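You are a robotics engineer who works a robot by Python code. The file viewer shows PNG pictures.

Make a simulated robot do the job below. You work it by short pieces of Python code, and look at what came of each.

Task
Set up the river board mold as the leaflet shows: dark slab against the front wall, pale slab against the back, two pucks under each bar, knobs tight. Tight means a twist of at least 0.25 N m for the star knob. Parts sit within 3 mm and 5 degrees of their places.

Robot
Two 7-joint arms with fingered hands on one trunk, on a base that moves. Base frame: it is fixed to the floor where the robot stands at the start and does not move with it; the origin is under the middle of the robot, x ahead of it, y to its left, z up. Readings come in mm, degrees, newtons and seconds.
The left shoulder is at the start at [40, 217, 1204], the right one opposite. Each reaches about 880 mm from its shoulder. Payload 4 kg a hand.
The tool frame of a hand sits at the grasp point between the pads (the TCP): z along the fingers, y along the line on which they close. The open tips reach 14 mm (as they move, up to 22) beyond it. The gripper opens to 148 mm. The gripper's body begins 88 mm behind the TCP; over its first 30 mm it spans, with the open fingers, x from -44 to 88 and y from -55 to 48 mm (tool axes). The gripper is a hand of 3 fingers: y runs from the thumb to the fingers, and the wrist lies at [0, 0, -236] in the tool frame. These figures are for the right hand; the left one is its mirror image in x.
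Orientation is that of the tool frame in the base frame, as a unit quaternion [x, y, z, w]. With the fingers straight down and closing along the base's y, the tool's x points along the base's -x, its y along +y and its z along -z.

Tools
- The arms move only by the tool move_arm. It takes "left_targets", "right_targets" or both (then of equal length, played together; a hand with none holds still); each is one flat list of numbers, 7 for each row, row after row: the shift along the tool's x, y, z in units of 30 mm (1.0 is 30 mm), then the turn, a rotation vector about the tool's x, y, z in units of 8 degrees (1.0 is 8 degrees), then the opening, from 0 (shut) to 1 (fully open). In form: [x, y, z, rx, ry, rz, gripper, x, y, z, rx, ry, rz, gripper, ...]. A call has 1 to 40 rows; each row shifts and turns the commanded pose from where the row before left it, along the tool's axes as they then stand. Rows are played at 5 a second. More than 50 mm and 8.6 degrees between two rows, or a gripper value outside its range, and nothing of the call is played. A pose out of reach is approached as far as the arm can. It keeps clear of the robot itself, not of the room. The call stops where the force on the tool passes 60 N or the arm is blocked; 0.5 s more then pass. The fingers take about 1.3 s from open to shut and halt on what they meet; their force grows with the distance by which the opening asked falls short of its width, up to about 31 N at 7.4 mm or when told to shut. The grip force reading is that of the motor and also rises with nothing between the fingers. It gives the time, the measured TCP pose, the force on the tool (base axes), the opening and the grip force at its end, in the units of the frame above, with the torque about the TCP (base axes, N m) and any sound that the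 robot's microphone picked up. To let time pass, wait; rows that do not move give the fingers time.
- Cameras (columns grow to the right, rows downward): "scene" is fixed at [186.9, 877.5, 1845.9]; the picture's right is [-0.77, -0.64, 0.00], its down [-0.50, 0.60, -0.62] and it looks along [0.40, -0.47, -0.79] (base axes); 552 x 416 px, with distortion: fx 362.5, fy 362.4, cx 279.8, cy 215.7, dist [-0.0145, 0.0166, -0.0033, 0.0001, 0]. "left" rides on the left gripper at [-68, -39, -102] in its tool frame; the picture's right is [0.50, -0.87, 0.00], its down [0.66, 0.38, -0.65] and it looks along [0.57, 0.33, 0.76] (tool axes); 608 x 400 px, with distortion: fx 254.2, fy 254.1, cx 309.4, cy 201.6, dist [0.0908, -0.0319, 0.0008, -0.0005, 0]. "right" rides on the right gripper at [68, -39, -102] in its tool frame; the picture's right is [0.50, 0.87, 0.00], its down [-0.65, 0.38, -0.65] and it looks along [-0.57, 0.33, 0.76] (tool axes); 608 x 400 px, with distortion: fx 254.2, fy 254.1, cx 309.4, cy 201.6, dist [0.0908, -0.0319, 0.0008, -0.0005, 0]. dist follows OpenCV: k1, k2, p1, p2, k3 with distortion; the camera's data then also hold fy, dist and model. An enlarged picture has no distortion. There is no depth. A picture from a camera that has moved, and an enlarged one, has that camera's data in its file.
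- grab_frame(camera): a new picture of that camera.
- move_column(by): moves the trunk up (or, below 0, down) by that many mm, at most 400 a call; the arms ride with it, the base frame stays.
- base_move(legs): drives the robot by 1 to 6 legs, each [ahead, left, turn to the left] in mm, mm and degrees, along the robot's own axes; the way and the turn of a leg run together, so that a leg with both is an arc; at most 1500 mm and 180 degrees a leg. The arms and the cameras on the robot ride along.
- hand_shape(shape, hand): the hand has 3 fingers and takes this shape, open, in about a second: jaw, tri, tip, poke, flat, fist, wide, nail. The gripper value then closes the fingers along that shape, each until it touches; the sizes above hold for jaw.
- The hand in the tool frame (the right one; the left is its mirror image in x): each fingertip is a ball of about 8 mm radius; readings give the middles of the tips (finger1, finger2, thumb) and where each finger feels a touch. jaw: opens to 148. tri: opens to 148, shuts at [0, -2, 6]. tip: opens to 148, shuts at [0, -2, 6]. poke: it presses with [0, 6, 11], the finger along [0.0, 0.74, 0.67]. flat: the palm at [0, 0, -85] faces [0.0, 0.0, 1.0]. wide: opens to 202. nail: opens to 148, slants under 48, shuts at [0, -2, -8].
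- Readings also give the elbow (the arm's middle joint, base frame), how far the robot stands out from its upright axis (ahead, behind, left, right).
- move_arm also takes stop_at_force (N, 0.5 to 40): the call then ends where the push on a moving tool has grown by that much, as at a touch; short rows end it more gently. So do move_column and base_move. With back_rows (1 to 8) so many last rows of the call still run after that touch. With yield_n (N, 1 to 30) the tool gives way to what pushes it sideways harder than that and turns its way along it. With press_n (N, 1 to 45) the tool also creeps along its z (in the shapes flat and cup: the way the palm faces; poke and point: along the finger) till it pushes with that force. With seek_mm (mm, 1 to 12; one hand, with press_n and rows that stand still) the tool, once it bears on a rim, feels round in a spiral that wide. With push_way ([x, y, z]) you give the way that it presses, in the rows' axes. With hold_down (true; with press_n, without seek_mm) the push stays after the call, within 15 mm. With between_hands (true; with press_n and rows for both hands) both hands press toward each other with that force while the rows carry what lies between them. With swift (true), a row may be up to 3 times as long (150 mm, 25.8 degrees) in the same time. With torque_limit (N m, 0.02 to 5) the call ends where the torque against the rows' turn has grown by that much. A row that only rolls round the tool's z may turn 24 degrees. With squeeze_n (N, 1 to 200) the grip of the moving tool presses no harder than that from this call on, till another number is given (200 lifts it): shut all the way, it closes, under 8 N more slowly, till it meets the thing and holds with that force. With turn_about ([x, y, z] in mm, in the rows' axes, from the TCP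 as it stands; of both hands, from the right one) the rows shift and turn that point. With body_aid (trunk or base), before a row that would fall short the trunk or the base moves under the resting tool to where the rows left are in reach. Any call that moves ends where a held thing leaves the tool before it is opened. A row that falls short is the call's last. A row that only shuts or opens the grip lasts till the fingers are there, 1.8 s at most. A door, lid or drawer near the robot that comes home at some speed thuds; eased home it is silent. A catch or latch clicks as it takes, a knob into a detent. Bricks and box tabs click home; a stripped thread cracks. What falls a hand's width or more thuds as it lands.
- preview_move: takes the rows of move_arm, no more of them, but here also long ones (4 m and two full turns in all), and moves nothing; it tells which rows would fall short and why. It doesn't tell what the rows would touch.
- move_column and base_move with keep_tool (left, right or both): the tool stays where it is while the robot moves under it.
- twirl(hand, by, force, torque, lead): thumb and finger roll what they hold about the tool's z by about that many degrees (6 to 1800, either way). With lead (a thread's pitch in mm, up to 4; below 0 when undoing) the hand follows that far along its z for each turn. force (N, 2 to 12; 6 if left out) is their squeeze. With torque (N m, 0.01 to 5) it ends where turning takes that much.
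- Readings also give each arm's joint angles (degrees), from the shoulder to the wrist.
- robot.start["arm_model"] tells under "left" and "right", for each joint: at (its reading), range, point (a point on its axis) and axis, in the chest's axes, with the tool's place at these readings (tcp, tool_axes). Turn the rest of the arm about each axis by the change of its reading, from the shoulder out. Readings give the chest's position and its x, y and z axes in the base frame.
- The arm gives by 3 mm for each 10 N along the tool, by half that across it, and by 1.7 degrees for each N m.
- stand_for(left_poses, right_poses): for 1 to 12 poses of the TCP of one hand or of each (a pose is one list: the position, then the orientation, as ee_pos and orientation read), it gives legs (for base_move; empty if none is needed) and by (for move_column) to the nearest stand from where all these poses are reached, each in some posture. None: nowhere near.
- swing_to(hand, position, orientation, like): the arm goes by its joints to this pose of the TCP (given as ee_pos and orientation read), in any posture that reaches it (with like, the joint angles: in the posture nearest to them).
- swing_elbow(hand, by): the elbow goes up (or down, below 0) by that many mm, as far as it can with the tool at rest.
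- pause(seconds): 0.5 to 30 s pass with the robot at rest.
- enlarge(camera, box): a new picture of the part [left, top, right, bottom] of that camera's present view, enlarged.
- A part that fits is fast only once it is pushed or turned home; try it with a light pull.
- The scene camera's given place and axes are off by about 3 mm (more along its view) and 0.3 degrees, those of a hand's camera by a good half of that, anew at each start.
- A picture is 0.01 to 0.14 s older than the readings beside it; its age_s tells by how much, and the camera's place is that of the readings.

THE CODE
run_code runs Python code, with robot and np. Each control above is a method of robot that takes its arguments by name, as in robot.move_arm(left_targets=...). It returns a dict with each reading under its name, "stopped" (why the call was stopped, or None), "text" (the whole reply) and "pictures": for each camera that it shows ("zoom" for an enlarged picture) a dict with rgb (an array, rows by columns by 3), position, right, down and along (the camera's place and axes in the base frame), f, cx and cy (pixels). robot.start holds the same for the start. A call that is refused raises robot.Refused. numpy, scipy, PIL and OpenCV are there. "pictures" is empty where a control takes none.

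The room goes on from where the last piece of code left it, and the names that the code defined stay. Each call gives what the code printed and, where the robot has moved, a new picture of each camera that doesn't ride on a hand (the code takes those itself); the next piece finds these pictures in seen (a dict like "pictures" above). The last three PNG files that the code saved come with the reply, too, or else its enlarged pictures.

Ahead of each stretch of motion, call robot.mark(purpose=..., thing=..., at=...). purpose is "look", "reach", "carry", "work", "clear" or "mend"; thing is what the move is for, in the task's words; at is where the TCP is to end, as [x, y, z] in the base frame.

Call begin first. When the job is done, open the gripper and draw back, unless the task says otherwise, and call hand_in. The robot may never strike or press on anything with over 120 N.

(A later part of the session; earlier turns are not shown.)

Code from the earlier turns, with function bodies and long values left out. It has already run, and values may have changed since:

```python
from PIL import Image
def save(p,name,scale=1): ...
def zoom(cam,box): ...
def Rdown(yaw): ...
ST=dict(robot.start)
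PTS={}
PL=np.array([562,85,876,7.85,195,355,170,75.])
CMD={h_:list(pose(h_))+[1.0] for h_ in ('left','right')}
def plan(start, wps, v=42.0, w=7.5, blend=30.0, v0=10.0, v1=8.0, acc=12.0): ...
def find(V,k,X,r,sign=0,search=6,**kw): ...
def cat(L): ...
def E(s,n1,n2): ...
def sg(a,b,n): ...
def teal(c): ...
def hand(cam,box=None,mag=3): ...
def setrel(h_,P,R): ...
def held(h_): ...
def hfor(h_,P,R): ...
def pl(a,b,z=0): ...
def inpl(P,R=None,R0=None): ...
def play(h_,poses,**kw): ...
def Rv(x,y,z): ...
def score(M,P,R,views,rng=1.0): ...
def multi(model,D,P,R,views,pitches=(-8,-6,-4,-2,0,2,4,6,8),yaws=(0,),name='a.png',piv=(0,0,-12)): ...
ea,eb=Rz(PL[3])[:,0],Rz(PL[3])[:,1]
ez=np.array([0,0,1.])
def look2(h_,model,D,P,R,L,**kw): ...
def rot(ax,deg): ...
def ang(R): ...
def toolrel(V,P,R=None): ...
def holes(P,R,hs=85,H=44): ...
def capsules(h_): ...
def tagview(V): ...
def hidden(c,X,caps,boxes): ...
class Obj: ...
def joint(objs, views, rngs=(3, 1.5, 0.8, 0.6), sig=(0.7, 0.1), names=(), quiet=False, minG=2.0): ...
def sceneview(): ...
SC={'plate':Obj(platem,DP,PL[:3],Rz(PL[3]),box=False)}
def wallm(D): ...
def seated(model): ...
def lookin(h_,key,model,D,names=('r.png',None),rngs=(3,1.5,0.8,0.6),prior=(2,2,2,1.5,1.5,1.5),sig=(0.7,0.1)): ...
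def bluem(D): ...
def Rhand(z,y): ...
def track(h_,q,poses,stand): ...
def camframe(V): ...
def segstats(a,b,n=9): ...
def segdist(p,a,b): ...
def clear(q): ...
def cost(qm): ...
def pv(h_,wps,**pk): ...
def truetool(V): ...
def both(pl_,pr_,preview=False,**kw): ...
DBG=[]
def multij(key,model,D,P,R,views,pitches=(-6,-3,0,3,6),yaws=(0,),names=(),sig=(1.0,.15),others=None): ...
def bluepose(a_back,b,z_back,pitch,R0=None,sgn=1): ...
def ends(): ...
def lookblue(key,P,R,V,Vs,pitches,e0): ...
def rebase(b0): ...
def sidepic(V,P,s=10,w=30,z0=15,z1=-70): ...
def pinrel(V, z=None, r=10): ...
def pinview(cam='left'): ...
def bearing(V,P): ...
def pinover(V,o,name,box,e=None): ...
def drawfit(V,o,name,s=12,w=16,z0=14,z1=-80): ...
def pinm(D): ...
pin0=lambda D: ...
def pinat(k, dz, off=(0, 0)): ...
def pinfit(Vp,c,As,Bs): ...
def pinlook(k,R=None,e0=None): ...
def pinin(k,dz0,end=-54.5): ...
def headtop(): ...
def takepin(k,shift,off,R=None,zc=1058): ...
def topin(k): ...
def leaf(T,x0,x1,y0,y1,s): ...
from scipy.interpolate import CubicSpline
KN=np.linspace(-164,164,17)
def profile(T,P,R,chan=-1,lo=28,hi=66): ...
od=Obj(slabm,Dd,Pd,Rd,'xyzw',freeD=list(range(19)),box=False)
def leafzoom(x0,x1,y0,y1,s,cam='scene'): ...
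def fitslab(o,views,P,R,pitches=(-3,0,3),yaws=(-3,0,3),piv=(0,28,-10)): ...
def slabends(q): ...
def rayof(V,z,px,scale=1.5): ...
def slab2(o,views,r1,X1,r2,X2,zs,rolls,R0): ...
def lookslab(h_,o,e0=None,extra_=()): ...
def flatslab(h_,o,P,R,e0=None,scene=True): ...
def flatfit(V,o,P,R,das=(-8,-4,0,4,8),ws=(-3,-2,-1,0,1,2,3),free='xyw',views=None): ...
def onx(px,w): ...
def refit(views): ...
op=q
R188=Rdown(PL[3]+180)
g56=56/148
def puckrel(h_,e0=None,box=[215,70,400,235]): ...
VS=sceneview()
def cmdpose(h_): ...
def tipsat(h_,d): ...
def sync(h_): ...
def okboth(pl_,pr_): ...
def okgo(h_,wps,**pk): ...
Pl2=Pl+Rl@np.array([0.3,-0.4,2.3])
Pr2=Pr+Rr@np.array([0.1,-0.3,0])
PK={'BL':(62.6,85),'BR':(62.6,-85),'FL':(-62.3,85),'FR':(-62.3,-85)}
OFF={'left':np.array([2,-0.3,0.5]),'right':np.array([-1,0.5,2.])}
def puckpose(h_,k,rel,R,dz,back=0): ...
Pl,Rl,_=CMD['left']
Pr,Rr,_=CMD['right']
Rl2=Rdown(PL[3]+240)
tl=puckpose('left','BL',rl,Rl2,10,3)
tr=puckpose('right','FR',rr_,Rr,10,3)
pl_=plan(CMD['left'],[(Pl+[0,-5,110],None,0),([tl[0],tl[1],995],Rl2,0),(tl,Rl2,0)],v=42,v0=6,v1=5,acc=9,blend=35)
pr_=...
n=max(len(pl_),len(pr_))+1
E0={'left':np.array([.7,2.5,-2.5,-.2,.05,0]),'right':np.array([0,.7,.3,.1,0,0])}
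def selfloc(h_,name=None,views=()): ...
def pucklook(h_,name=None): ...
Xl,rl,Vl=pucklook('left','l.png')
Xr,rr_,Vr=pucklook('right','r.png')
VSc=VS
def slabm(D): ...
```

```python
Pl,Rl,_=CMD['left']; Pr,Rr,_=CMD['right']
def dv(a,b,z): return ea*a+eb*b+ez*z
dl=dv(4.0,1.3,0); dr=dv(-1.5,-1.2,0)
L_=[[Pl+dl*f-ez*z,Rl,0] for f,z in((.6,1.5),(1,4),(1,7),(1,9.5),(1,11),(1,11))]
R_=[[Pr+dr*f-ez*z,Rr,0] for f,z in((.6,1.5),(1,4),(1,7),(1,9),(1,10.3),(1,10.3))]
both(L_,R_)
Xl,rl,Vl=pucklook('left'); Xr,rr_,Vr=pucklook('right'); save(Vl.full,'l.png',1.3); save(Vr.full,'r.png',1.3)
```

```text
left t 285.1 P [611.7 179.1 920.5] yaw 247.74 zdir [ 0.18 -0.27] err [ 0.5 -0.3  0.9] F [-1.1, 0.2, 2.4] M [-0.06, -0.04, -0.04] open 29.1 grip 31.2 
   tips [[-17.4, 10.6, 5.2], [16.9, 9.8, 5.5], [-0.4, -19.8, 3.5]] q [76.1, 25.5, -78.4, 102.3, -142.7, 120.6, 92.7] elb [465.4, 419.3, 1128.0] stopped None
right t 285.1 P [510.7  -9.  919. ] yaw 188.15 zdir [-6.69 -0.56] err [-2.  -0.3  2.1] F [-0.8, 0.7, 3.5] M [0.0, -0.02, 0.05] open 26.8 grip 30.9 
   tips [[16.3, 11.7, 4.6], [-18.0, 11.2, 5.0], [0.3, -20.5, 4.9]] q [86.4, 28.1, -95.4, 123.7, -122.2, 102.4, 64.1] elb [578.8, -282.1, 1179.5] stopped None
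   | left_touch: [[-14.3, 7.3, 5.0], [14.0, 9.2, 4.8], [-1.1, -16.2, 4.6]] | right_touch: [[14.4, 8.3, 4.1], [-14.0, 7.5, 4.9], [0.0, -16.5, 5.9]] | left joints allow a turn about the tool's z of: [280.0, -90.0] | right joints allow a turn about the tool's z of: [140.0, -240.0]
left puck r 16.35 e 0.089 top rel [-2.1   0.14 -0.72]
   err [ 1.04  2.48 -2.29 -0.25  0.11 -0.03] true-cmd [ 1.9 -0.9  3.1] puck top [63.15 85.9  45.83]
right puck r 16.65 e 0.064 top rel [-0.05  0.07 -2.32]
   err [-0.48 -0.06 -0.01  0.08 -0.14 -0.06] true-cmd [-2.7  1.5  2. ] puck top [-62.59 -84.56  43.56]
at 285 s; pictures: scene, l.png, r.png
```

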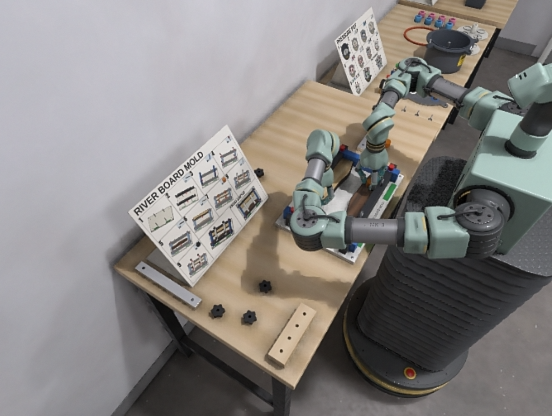

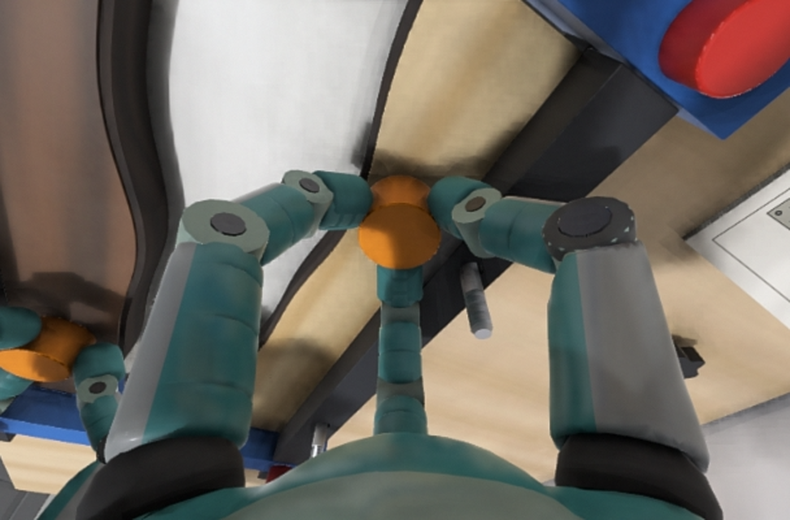

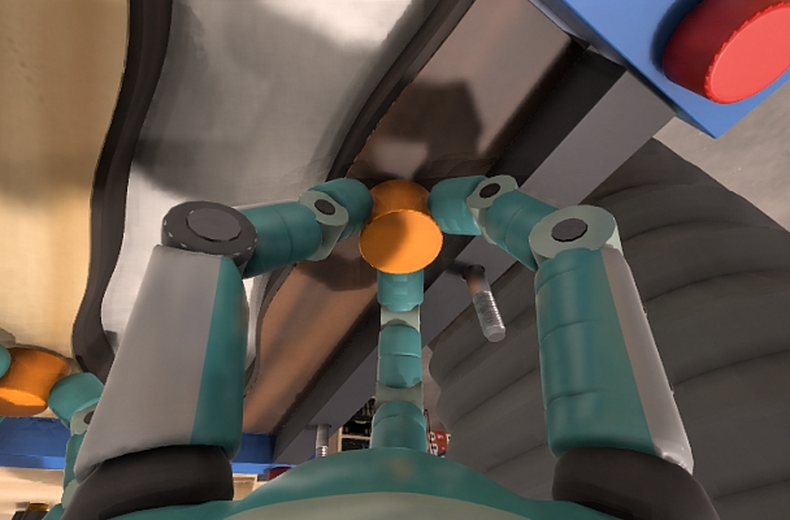

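```python
Pl,Rl,_=CMD['left']; Pr,Rr,_=CMD['right']; g38=38/148
robot.mark(purpose='clear',thing='puck',at=list((Pr+[0,0,60]).round()))
both([[Pl+ez*0.7,Rl,g38],[Pl+ez*1.5,Rl,g38]],[[Pr+ez*1.0,Rr,g38],[Pr+ez*2,Rr,g38]])
Pl,Rl,_=CMD['left']; Pr,Rr,_=CMD['right']
OFF['right']=np.array([-2.5,0.8,1.5])
t=PTS['pA']+[0,0,1+2.5]-OFF['right']
pr_=plan(CMD['right'],[(Pr+ez*12+ea*1,None,None),(Pr+ez*75+ea*5,None,None),(t+[0,10,110],R188,g56),(t,R188,g56)],v=38,v0=5,v1=5,acc=9,blend=30)
pl_=plan(CMD['left'],[(Pl+ez*12-ea*1,None,None),(Pl+ez*85-ea*5,None,None),([610,640,1010],Rdown(277),g56)],v=42,v0=5,v1=8,acc=9,blend=35)
okboth(pl_,pr_); robot.mark(purpose='reach',thing='puck',at=list(PTS['pA'].round()))
both(pl_,pr_)
rr_,Vr=puckrel('right'); VS=sceneview()
for k in('BL','FR'): c=find(VS,'x',pl(*PK[k],42.8),16,0,4,keep=False); print(k,inpl(c,np.eye(3))[0])
z=zoom('scene',[262,135,412,270]); save(z,'s.png',1.5)
Vb=tagview(hand('left')); Vb.err=E0['left'].copy(); save(Vb.full,'l.png',2)
z=zoom('scene',[105,190,225,320]); save(z,'z.png',1.8)
```

```text
left t 286.1 P [611.9 178.9 921. ] yaw 247.74 zdir [ 0.07 -0.25] err [ 0.7 -0.5 -0.1] F [-0.5, 0.9, 0.0] M [0.0, 0.03, -0.03] open 36.1 grip 0.0 
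   tips [[-20.8, 12.7, 5.0], [18.6, 12.9, 5.6], [-0.1, -23.4, 5.1]] q [76.2, 25.5, -78.4, 102.4, -142.6, 120.8, 92.8] elb [465.8, 419.8, 1125.0] stopped None
right t 286.1 P [512.5  -8.7 918.5] yaw 187.98 zdir [-6.61 -0.62] err [-0.2 -0.  -0.4] F [2.2, -0.3, 0.5] M [-0.01, 0.03, 0.0] open 35.4 grip 0.0 
   tips [[20.7, 12.5, 5.0], [-22.2, 13.3, 5.8], [-0.6, -25.1, 6.3]] q [86.4, 28.3, -95.4, 123.8, -122.2, 102.5, 64.0] elb [574.7, -281.7, 1178.7] stopped None
   | left_touch: [-, [34.3, 15.0, -1.3], -] | right_touch: [[30.1, 25.1, -1.4], [-31.0, 25.1, 0.2], -] | left joints allow a turn about the tool's z of: [280.0, -90.0] | right joints allow a turn about the tool's z of: [140.0, -240.0]
left t 290.2 P [ 611.8  641.3 1007. ] yaw 276.88 zdir [ 0.01 -0.23] err [ 1.8  1.3 -3. ] F [0.4, -0.2, 1.0] M [0.02, 0.0, -0.02] open 54.2 grip 0.0 
   tips [[-31.2, 17.5, 5.8], [31.1, 18.5, 7.7], [0.1, -36.0, 5.9]] q [92.7, 55.7, -84.4, 53.2, -133.9, 119.5, 45.1] elb [341.0, 557.2, 1212.8] stopped None
right t 290.2 P [ 563.1 -188.1  883. ] yaw 188.03 zdir [0.08 0.09] err [-2.9 -1.2  0.3] F [0.0, 0.0, -0.1] M [0.02, -0.05, 0.0] open 56.3 grip 0.0 
   tips [[30.5, 17.9, 6.2], [-31.2, 18.3, 6.1], [0.1, -35.8, 6.3]] q [86.2, 58.8, -102.2, 127.5, -129.7, 94.2, 42.3] elb [476.1, -448.4, 1176.4] stopped None
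   | left joints allow a turn about the tool's z of: [220.0, -140.0] | right joints allow a turn about the tool's z of: [160.0, -230.0]
right puck r 16.04 e 0.06 top rel [ 0.27 -1.88  1.28]
scene x [610.26 179.29 920.42] r 15.75 e 0.173 REJ
BL [62.37 86.15 42.8 ]
scene x [511.7   -7.79 920.42] r 15.84 e 0.081 
FR [-61.18 -85.46  42.8 ]
at 290 s; pictures: scene, s.png, l.png, z.png
```

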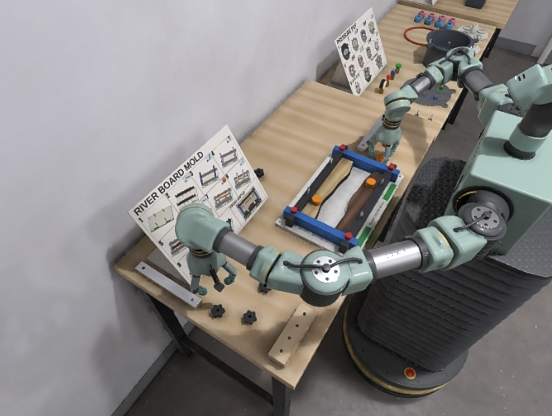

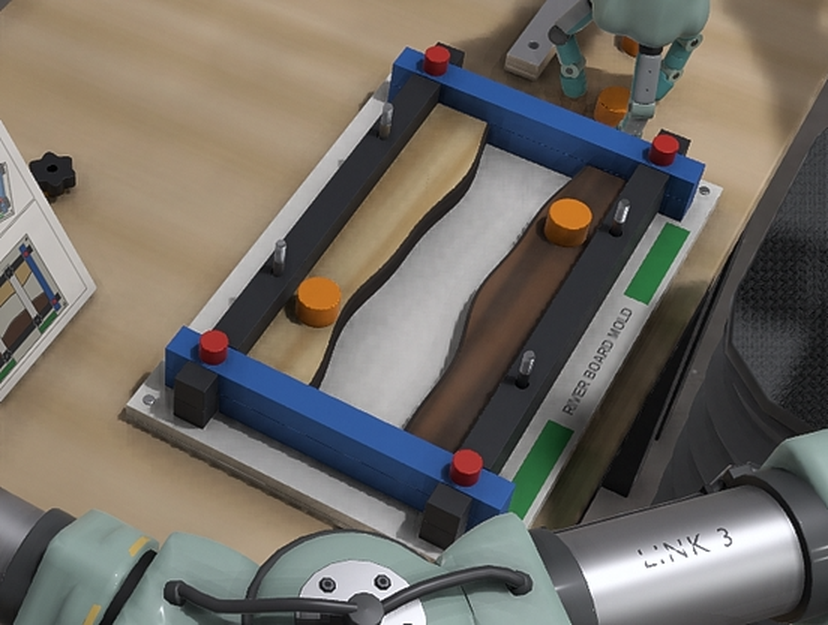

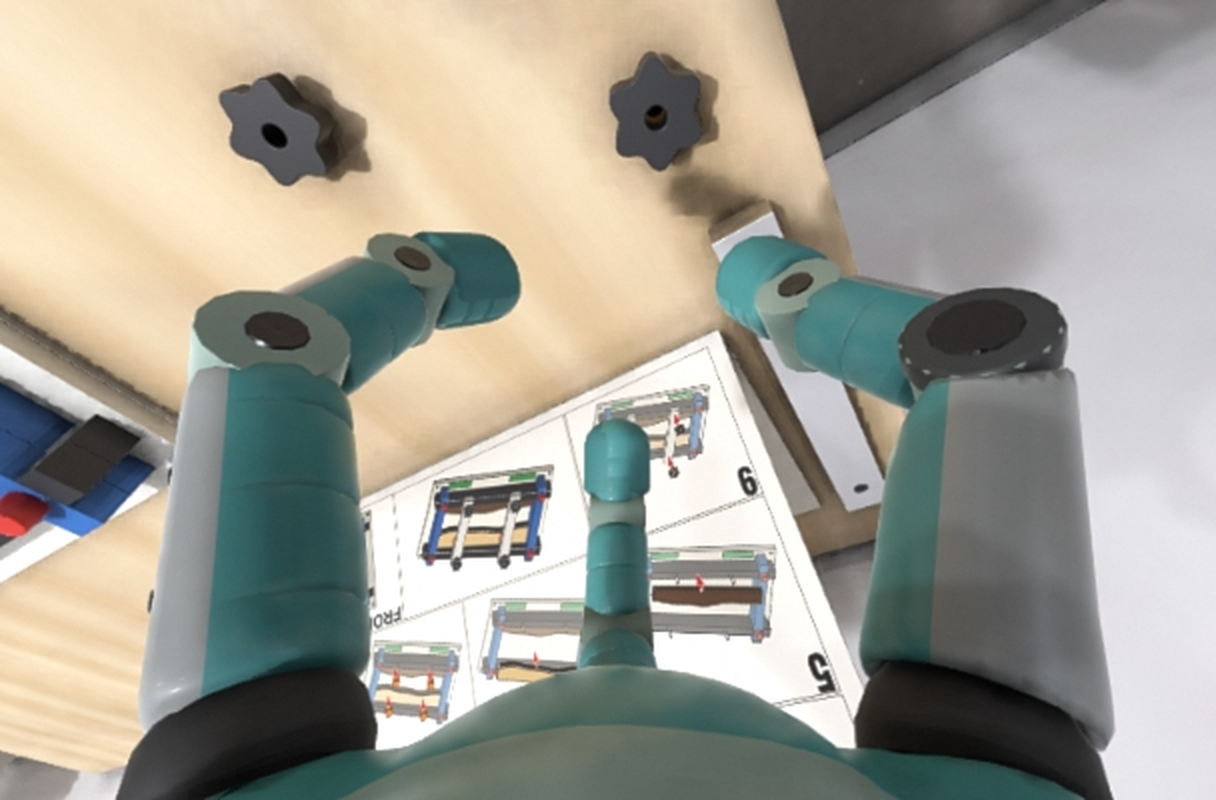

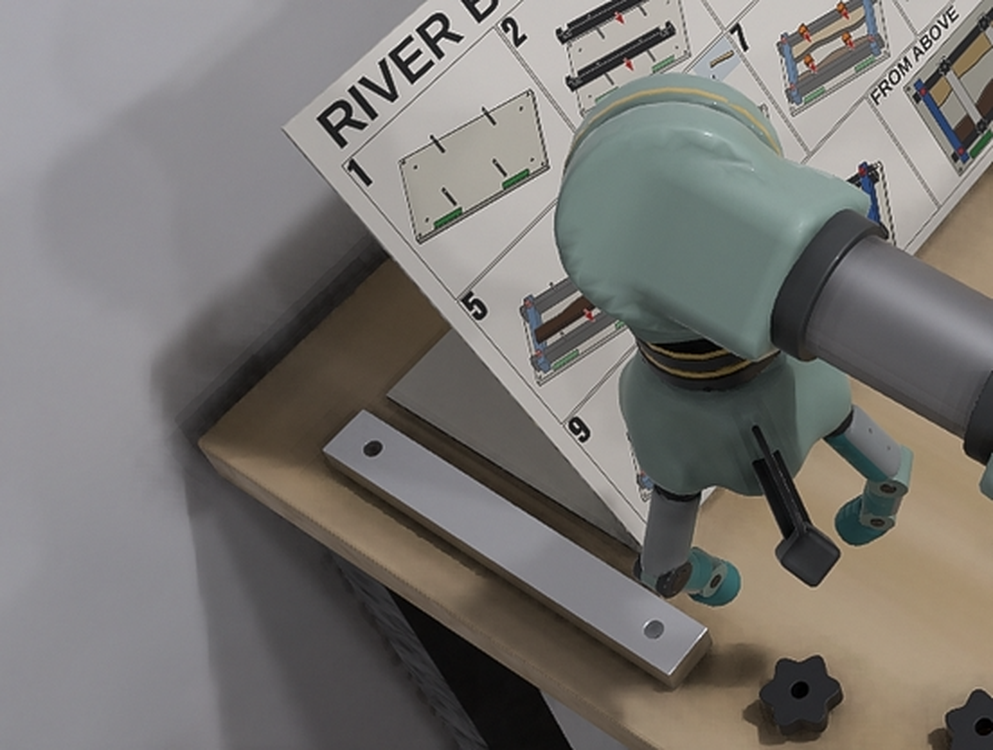

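```python
def takepuck(k,rel,R=None):
    Pr,Rr,_=CMD['right']; Pr2=Pr+Rr@(rel-np.array([0,0,2.6]))
    play('right',[[Pr2,Rr,0.3]]+[[Pr2,Rr,0]]*3)
    if ST['right_grip_force']<20: play('right',[[Pr2,Rr,0]]*3)
    if ST['right_grip_force']<20: raise RuntimeError('no grip')
    rel,_=puckrel('right'); R=Rr if R is None else R; tr=puckpose('right',k,rel,R,10,3)
    robot.mark(purpose='carry',thing='puck',at=list(pl(*PK[k],44).round()))
    okgo('right',[(Pr2+[0,0,112],None,0),([tr[0],tr[1],998],R,0),(tr,R,0)],v=42,v0=6,v1=5,acc=9,blend=35,hold=1)
    return pucklook('right','r.png')
Xr,rr_,Vr=takepuck('FL',rr_)
```

```text
right t 292.0 P [ 566.4 -186.5  883.1] yaw 188.03 zdir [0.08 0.09] err [-1.5  0.4 -0.9] F [0.4, 0.4, 0.3] M [0.01, 0.02, -0.03] open 27.7 grip 31.1 
   tips [[16.4, 10.3, 5.6], [-17.4, 10.3, 4.4], [-0.2, -22.6, 4.9]] q [87.5, 58.5, -103.7, 127.0, -128.9, 93.2, 42.6] elb [478.7, -447.3, 1182.7] stopped None
   | left_mean force: [0.05, -0.18, -0.34] | right_mean force: [0.06, -0.05, 0.1] | right_touch: [[13.1, 8.1, 5.1], [-12.9, 6.5, 4.8], [-0.5, -16.6, 4.8]] | right joints allow a turn about the tool's z of: [160.0, -230.0]
right puck r 16.1 e 0.06 top rel [ 0.39 -3.14  0.88]
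right t 296.5 P [488.3 159.7 930.1] yaw 187.95 zdir [-0.31 -0.18] err [-1.  -0.7 -0.9] F [-0.3, 0.5, -1.0] M [-0.01, -0.02, -0.02] open 28.4 grip 31.5 
   tips [[16.6, 10.2, 6.0], [-16.6, 10.5, 5.0], [-0.2, -22.6, 4.9]] q [89.6, 0.3, -95.3, 107.6, -124.1, 102.6, 76.1] elb [577.5, -105.8, 1190.8] stopped None
   | right_touch: [[13.2, 8.3, 4.3], [-12.7, 6.7, 4.7], [0.0, -18.7, 4.8]] | right joints allow a turn about the tool's z of: [120.0, -250.0]
  view err [[-0.77, 0.14, -0.14, 0.14, 0.19, -0.06]] [('r', 'plate', 11, 1), ('r', 'back', 1, 1), ('r', 'front', 34, 20), ('r', 'blueL', 40, 27), ('r', 'dark', 24, 10), ('r', 'pale', 26, 25)]
right puck r 16.11 e 0.085 top rel [ 0.46 -3.21  0.83]
   err [-0.77  0.14 -0.14  0.14  0.19 -0.06] true-cmd [-1.7  0.3 -0.3] puck top [-58.47  84.28  52.23]
at 297 s; pictures: scene, r.png
```

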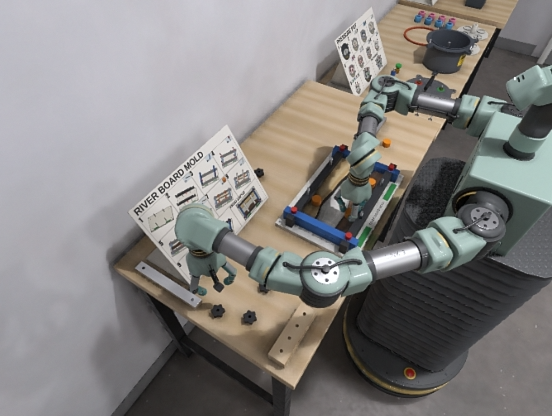

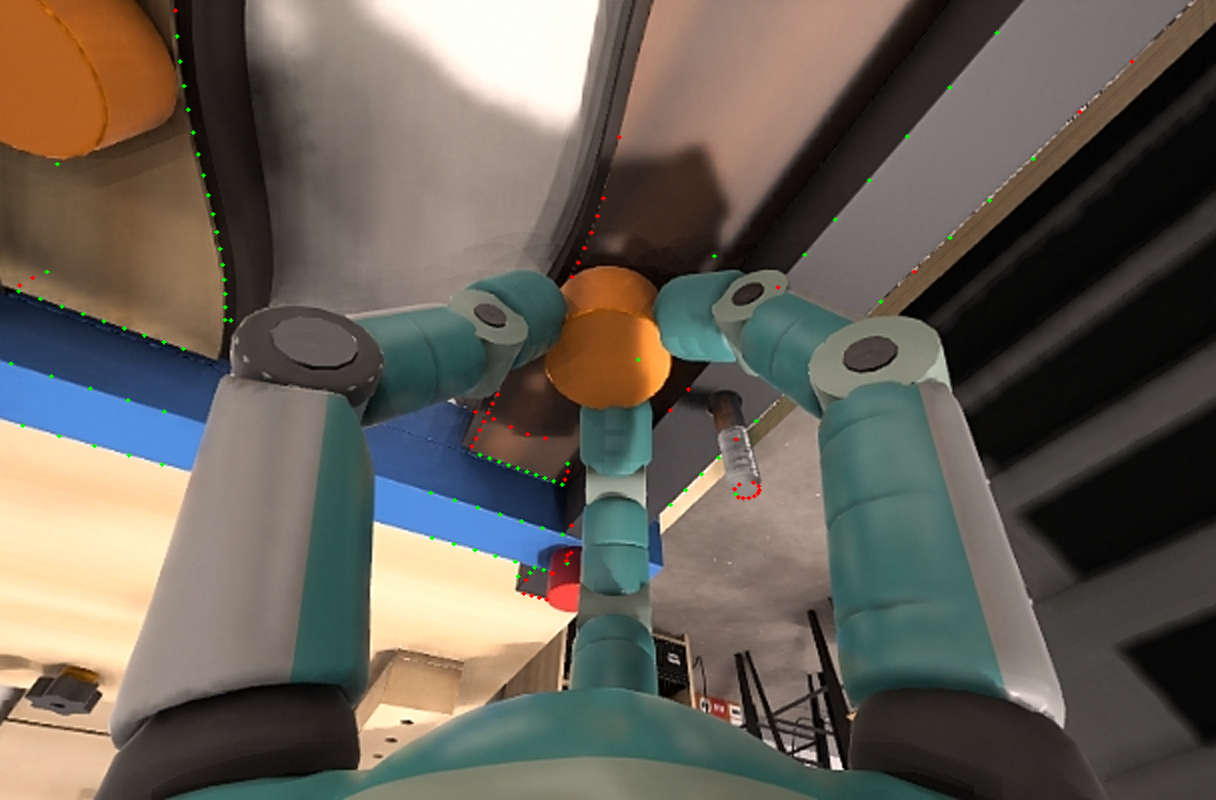

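```python
def setpuck(k,X,extra_z=0.8):
    Pr,Rr,_=CMD['right']; d=pl(*PK[k],43.7)-X; dz=-d[2]+extra_z; d[2]=0
    play('right',[[Pr+d*f-ez*dz*z,Rr,0] for f,z in((.6,.15),(1,.4),(1,.7),(1,.9),(1,1),(1,1))])
    return pucklook('right','r.png')
Xr,rr_,Vr=setpuck('FL',Xr)
c=find(Vr,'x',pl(-97.5,85,76.3),3,0,2,keep=False); print(inpl(c,np.eye(3))[0])
```

```text
right t 297.9 P [485.4 160.1 922.8] yaw 187.86 zdir [-0.31 -0.18] err [ 0.  -0.5  1.1] F [2.7, 0.1, 2.7] M [-0.01, 0.09, -0.01] open 28.4 grip 30.6 
   tips [[16.6, 10.2, 6.0], [-16.6, 10.5, 5.0], [-0.2, -22.6, 4.9]] q [88.8, -0.1, -95.9, 107.7, -124.8, 102.1, 76.9] elb [579.8, -102.2, 1189.4] stopped None
   | right_touch: [[13.8, 8.4, 4.7], [-13.2, 8.3, 4.4], [-0.8, -18.1, 5.1]] | right joints allow a turn about the tool's z of: [120.0, -260.0]
  view err [[0.86, 1.26, -0.63, 0.4, -0.19, 0.12]] [('r', 'plate', 12, 12), ('r', 'back', 2, 2), ('r', 'front', 28, 9), ('r', 'blueL', 41, 20), ('r', 'dark', 27, 16), ('r', 'pale', 27, 26)]
right puck r 16.1 e 0.07 top rel [ 0.51 -3.45  0.88]
   err [ 0.86  1.26 -0.63  0.4  -0.19  0.12] true-cmd [-1.4  1.3  2.2] puck top [-61.7   85.96  45.43]
right x [452.2  155.97 953.92] r 2.95 e 0.024 
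[-97.4   84.97  76.3 ]
at 298 s; pictures: scene, r.png
```

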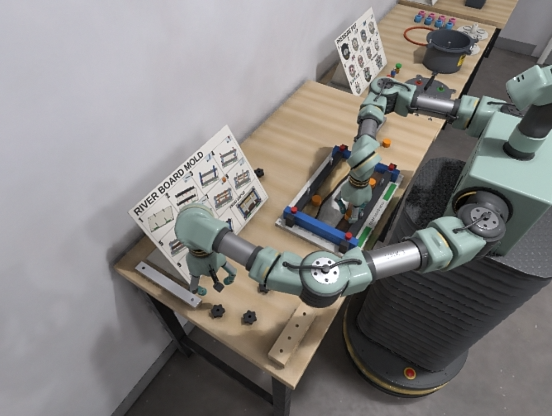

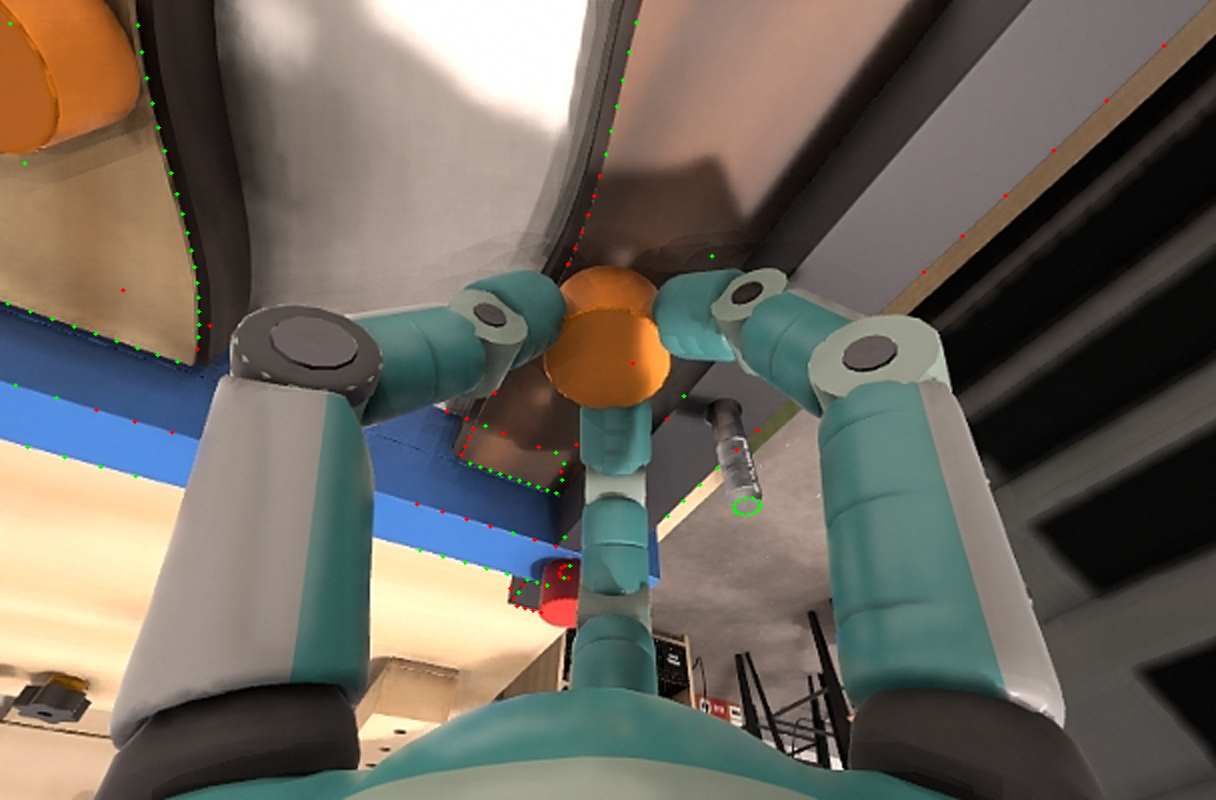

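```python
def leavepuck(away):
    Pr,Rr,_=CMD['right']; robot.mark(purpose='clear',thing='puck',at=list((Pr+[0,0,60]).round()))
    play('right',[[Pr+ez*0.7,Rr,g38],[Pr+ez*2+ea*away,Rr,g38]]); return CMD['right'][0].copy()
Pr=leavepuck(1.0); R248=Rdown(PL[3]+240)
t=PTS['pC']+[0,0,1+2.0]-np.array([-3,-0.5,1.0])
robot.mark(purpose='reach',thing='puck',at=list(PTS['pC'].round()))
okgo('right',[(Pr+ez*12+ea*1,None,None),(Pr+ez*80+ea*8,None,None),(t+[0,10,110],R248,g56),(t,R248,g56)],v=42,v0=5,v1=5,acc=9,blend=30)
rr_,Vr=puckrel('right'); VS=sceneview()
for k in('BL','FR','FL'): c=find(VS,'x',pl(*PK[k],42.8),16,0,4,keep=False); print(k,inpl(c,np.eye(3))[0])
z=zoom('scene',[262,135,412,270]); save(z,'s.png',1.5); Image.fromarray(np.hstack(DBG[-4:])).save('d.png')
```

```text
right t 300.4 P [487.1 162.7 922.3] yaw 187.86 zdir [-0.31 -0.18] err [ 0.7  1.9 -1.4] F [2.6, -0.2, 1.9] M [-0.02, 0.02, -0.01] open 36.0 grip 0.1 
   tips [[20.4, 11.0, 5.3], [-19.8, 11.8, 5.4], [0.3, -25.1, 5.0]] q [88.8, -0.2, -95.9, 107.4, -124.7, 102.1, 76.6] elb [579.8, -102.2, 1189.4] stopped None
   | right_touch: [[27.7, 22.2, 0.6], [-28.7, 23.1, 1.1], -] | right joints allow a turn about the tool's z of: [120.0, -260.0]
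right t 305.4 P [ 594.9 -280.4  882.3] yaw 247.74 zdir [ 0.22 -0.04] err [-1.  -0.4 -0.4] F [0.1, 0.3, 0.4] M [0.01, 0.01, -0.01] open 55.6 grip 0.1 
   tips [[30.9, 17.6, 6.0], [-31.0, 17.8, 5.8], [0.1, -35.8, 6.0]] q [97.9, 68.8, -116.0, 118.7, -121.9, 85.7, -33.7] elb [429.7, -490.9, 1206.6] stopped None
   | right joints allow a turn about the tool's z of: [210.0, -140.0]
right puck r 16.05 e 0.059 top rel [ 0.25 -0.24  1.2 ]
scene x [609.98 179.13 920.42] r 15.73 e 0.209 REJ
BL [62.07 86.03 42.8 ]
scene x [511.71  -7.78 920.42] r 15.85 e 0.07 
FR [-61.17 -85.45  42.8 ]
scene x [487.58 161.93 920.42] r 15.8 e 0.088 
FL [-61.53  85.97  42.8 ]
at 305 s; pictures: scene, s.png, d.png
```

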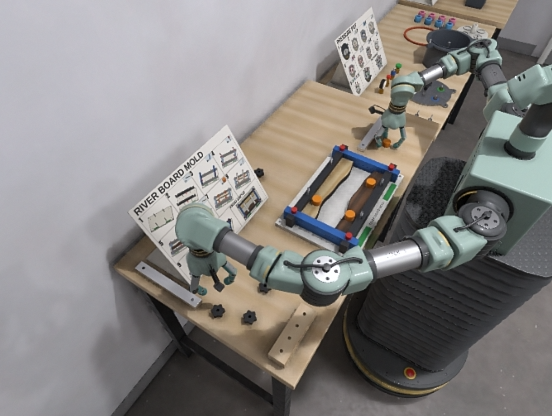

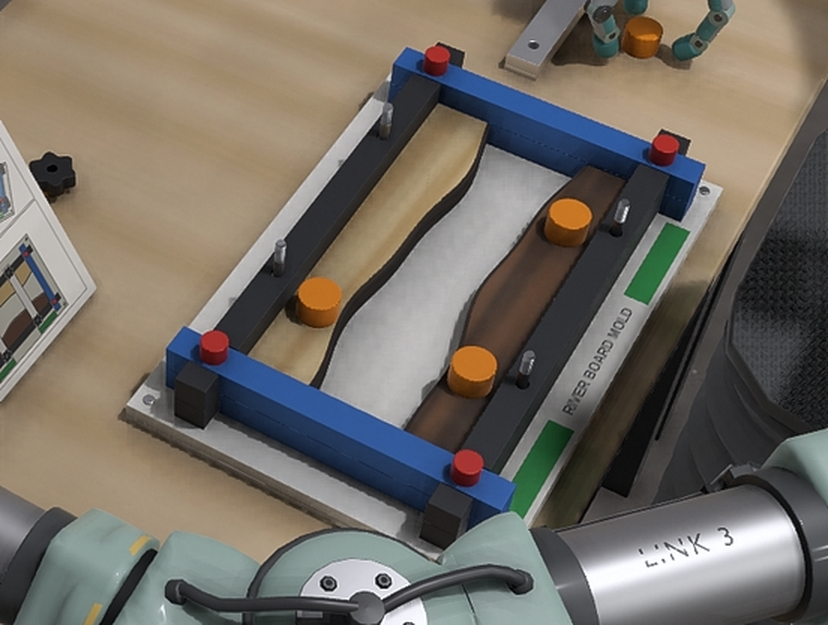

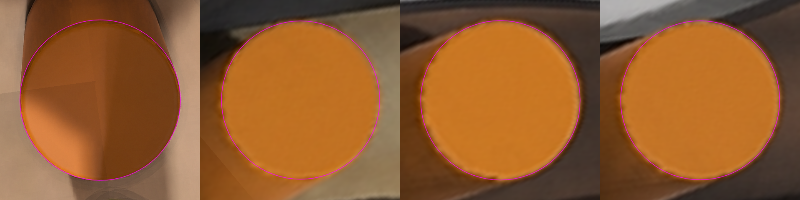

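```python
Vf=hand('left',[150,220,420,400],6); Vf.err=Vb.err.copy()
a=leaf(Vf.T,0.505,0.745,0.45,0.68,13); b=leaf(Vf.T,0.28,0.60,0.69,0.97,10)
Image.fromarray(a).save('a.png'); Image.fromarray(b).save('b.png')
```

```text
at 305 s; pictures: a.png, b.png
```

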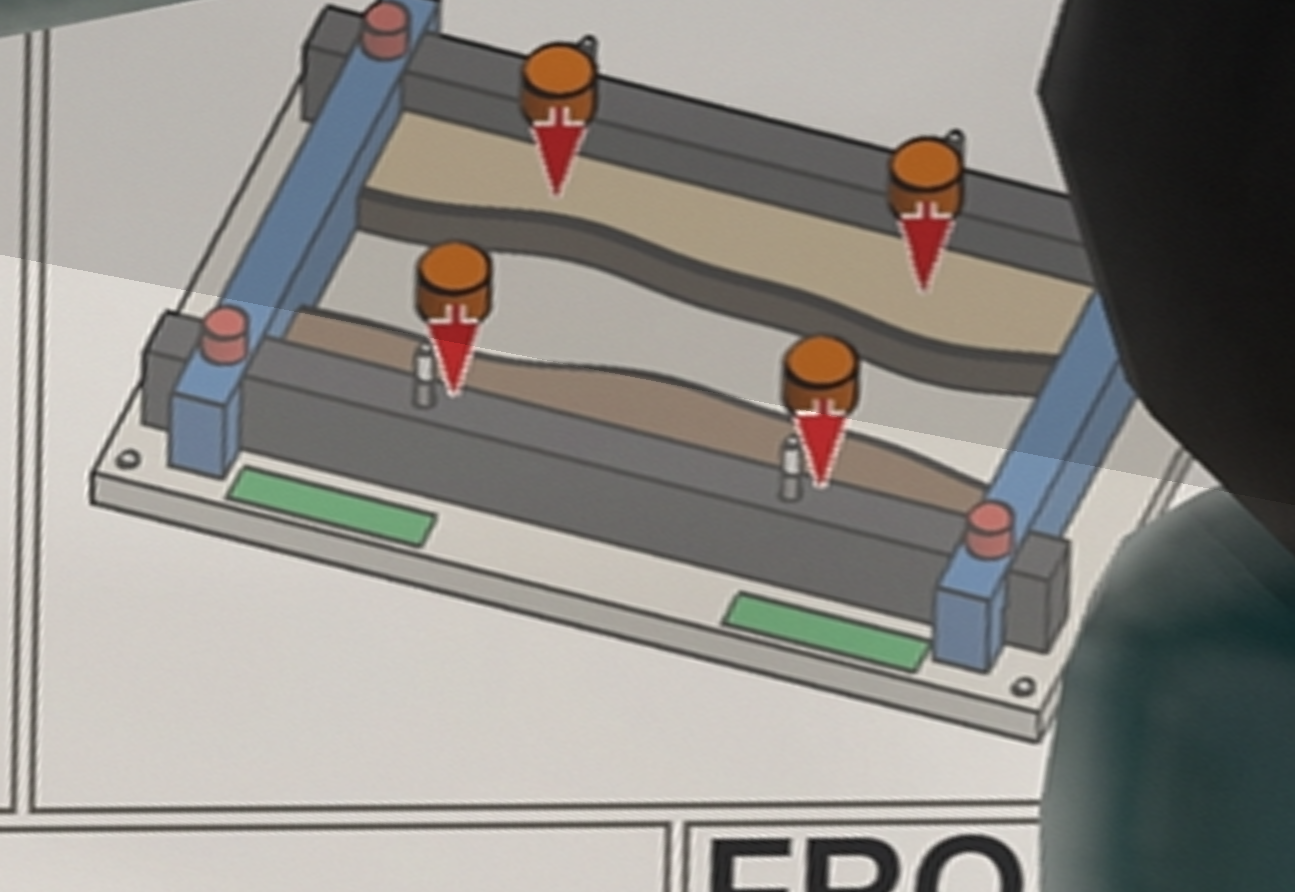

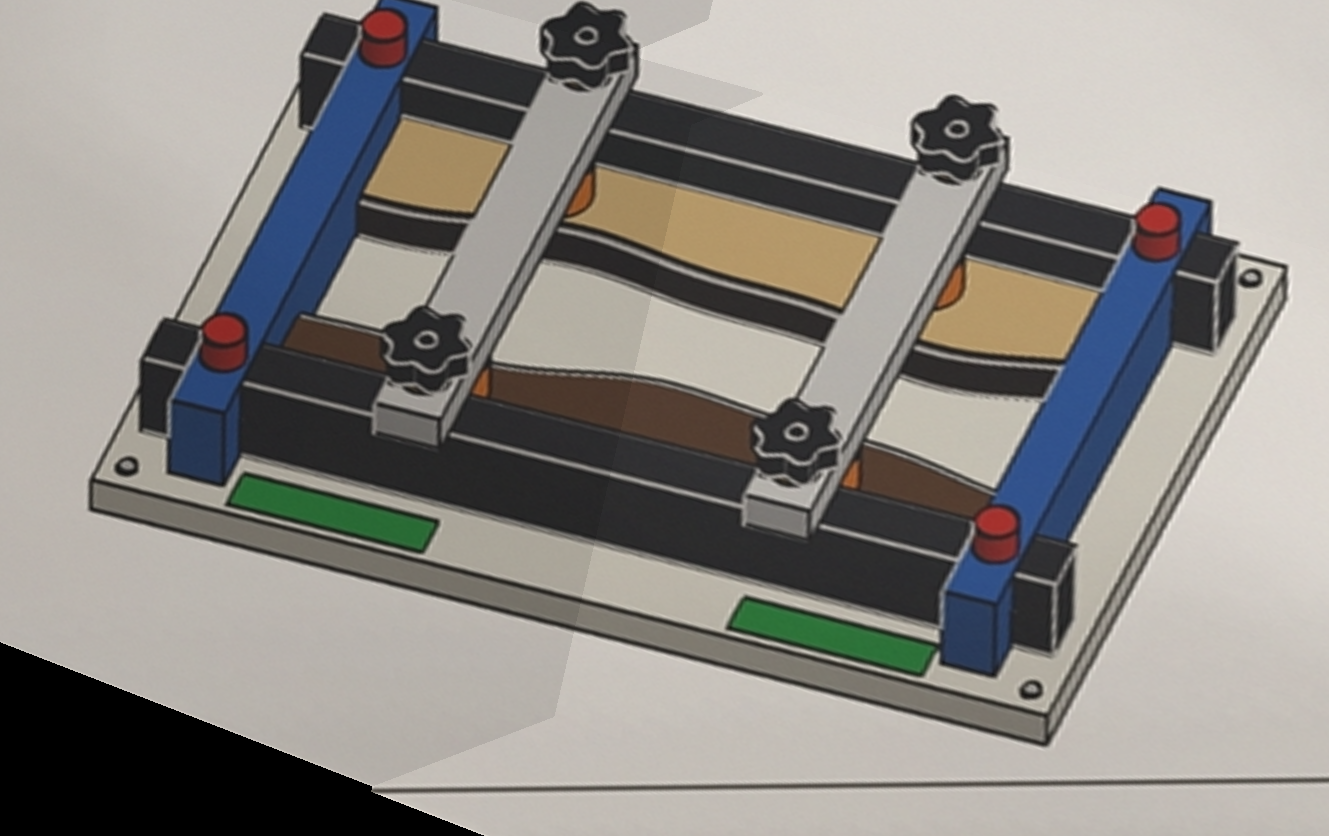

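```python
PK['BR']=(63.2,-85); OFF['right']=np.array([-2,0.5,1.0])
Xr,rr_,Vr=takepuck('BR',rr_)
for k in('FR','FL','BL'):
    try: c=find(Vr,'x',pl(*PK[k],42.8),16,0,4,keep=False); print(k,inpl(c,np.eye(3))[0])
    except Exception as e: print(k,e)
Image.fromarray(np.hstack(DBG[-3:])).save('d.png')
```

```text
right t 307.4 P [ 594.1 -279.5  882.8] yaw 247.74 zdir [ 0.22 -0.04] err [-2.1  0.4 -1.3] F [-0.2, -0.4, -0.5] M [-0.02, -0.02, -0.03] open 27.6 grip 30.9 
   tips [[17.4, 9.9, 5.4], [-19.5, 11.3, 5.0], [-0.3, -19.4, 4.5]] q [98.1, 68.6, -115.9, 118.5, -121.7, 85.9, -33.9] elb [427.7, -490.2, 1208.6] stopped None
   | left_mean force: [0.18, -0.16, -0.05] | right_mean force: [-0.12, 0.14, -0.12] | right_touch: [[11.6, 7.9, 4.5], [-16.1, 9.0, 5.2], [-0.2, -13.9, 4.6]] | right joints allow a turn about the tool's z of: [210.0, -140.0]
right puck r 15.76 e 0.171 top rel [-2.6   0.56  3.12]
right t 312.0 P [636.4   6.7 934.2] yaw 247.85 zdir [ 0.2  -0.16] err [-0.1 -1.8  0.5] F [0.3, -0.1, -0.3] M [-0.03, 0.04, 0.01] open 27.6 grip 31.2 
   tips [[15.9, 9.7, 5.7], [-18.4, 12.2, 5.0], [0.0, -18.9, 4.5]] q [95.2, 25.2, -102.8, 102.7, -116.4, 94.1, -10.6] elb [578.9, -266.7, 1225.7] stopped None
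   | right_touch: [[11.4, 8.4, 4.3], [-15.8, 9.1, 5.5], [0.0, -14.5, 4.7]] | right joints allow a turn about the tool's z of: [210.0, -160.0]
  view err [[0.03, 0.1, 0.05, 0.01, -0.17, 0.01]] [('r', 'plate', 12, 1), ('r', 'back', 87, 72), ('r', 'front', 41, 29), ('r', 'blueL', 21, 19), ('r', 'blueR', 83, 56), ('r', 'dark', 59, 42), ('r', 'pale', 20, 6)]
right puck r 15.86 e 0.142 top rel [-1.99  0.37  2.43]
   err [ 0.03  0.1   0.05  0.01 -0.17  0.01] true-cmd [-0.5 -1.9  0.6] puck top [ 61.94 -87.75  54.26]
right x [514.74  -7.4  920.42] r 15.86 e 0.263 REJ
FR [-58.11 -85.5   42.8 ]
right x [487.2  162.37 920.42] r 15.83 e 0.305 REJ
FL [-61.85  86.45  42.8 ]
right x [609.89 178.95 920.42] r 14.86 e 0.024 REJ
BL [61.96 85.86 42.8 ]
at 312 s; pictures: scene, r.png, d.png
```

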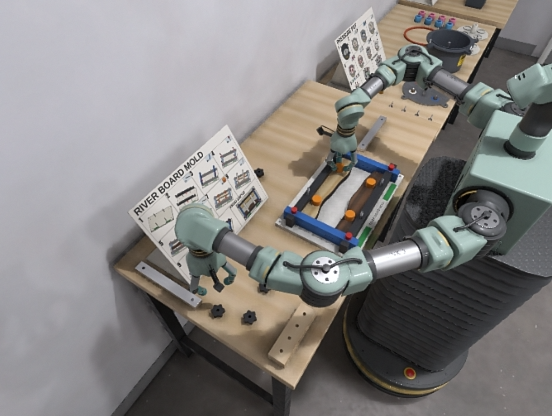

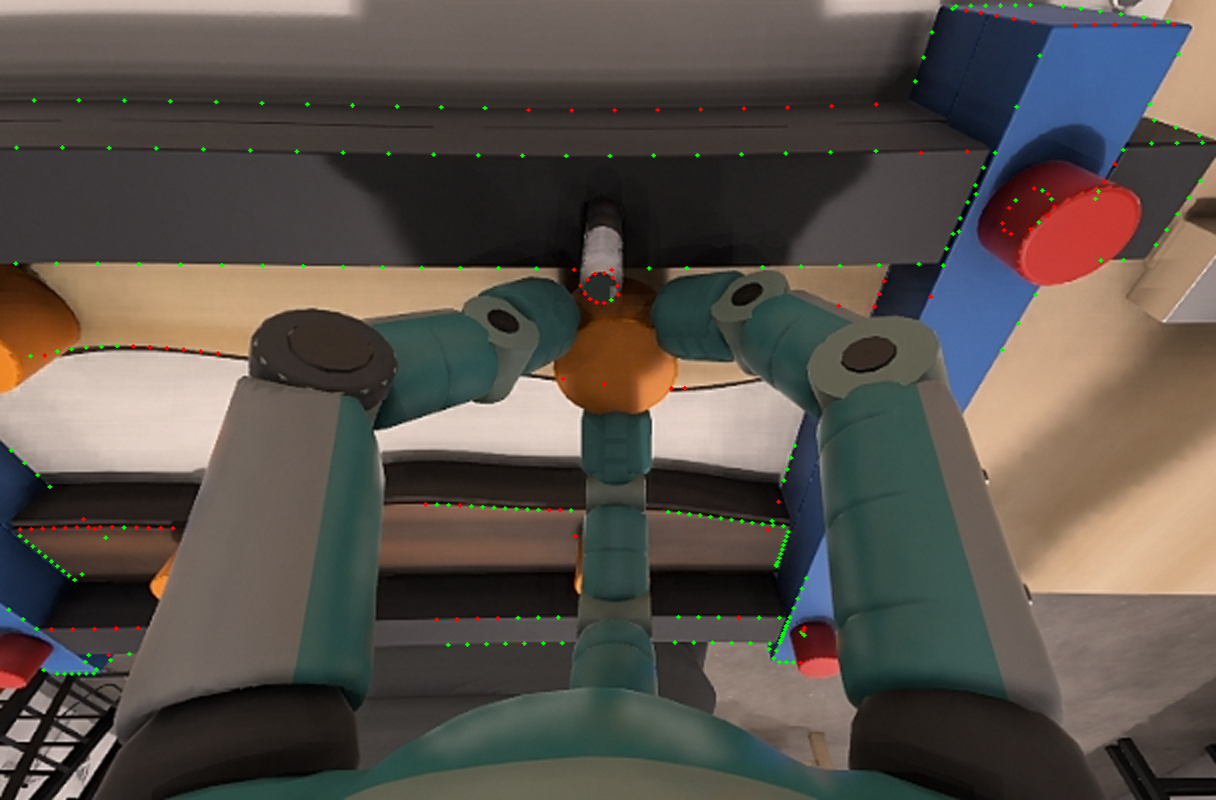

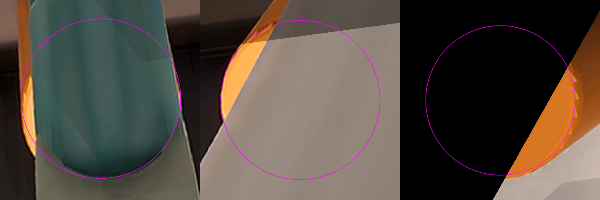

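```python
VS=sceneview(); c=find(VS,'x',Xr-ez,16,0,4,keep=False); print(inpl(c,np.eye(3))[0]); d1=DBG[-1]
rel,Vp=puckrel('right',Vr.err); d2=DBG[-1]
Image.fromarray(np.hstack([d1,d2])).resize((800,400)).save('d.png')
X=Xr.copy()
if np.linalg.norm((c-Xr)[:2])<2.0:
    X[:2]=(Xr[:2]+c[:2])/2; Xr,rr_,Vr=setpuck('BR',X,0.5)
    VS=sceneview(); c=find(VS,'x',pl(*PK['BR'],42.8),16,0,4,keep=False); print(inpl(c,np.eye(3))[0])
```

```text
scene x [635.57   5.87 930.87] r 15.44 e 0.277 REJ
[ 63.39 -89.11  53.26]
right puck r 15.86 e 0.171 top rel [-1.99  0.32  2.42]
right t 313.3 P [635.9  12.6 922.1] yaw 247.85 zdir [ 0.2  -0.16] err [-0.6  0.6 -0.6] F [-0.6, 0.7, 0.7] M [-0.05, -0.02, -0.05] open 27.6 grip 30.9 
   tips [[15.9, 9.7, 5.7], [-18.4, 12.2, 5.0], [0.0, -18.9, 4.5]] q [94.0, 24.4, -103.1, 102.2, -117.2, 93.3, -9.9] elb [578.2, -257.5, 1217.0] stopped None
   | right_touch: [[12.8, 8.1, 4.5], [-16.8, 9.2, 5.5], [-0.1, -14.1, 4.3]] | right joints allow a turn about the tool's z of: [210.0, -160.0]
  view err [[0.63, 1.59, 1.15, 0.14, -0.03, 0.02]] [('r', 'plate', 12, 6), ('r', 'back', 68, 60), ('r', 'front', 24, 11), ('r', 'blueL', 18, 15), ('r', 'blueR', 57, 31), ('r', 'dark', 50, 37), ('r', 'pale', 22, 12)]
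right puck r 15.9 e 0.141 top rel [-1.79  0.24  2.19]
   err [ 0.63  1.59  1.15  0.14 -0.03  0.02] true-cmd [-1.3 -0.6  1.3] puck top [ 62.19 -82.91  44.11]
scene x [634.45  10.96 920.42] r 15.84 e 0.253 REJ
[ 62.99 -83.91  42.8 ]
at 313 s; pictures: scene, d.png, r.png
```

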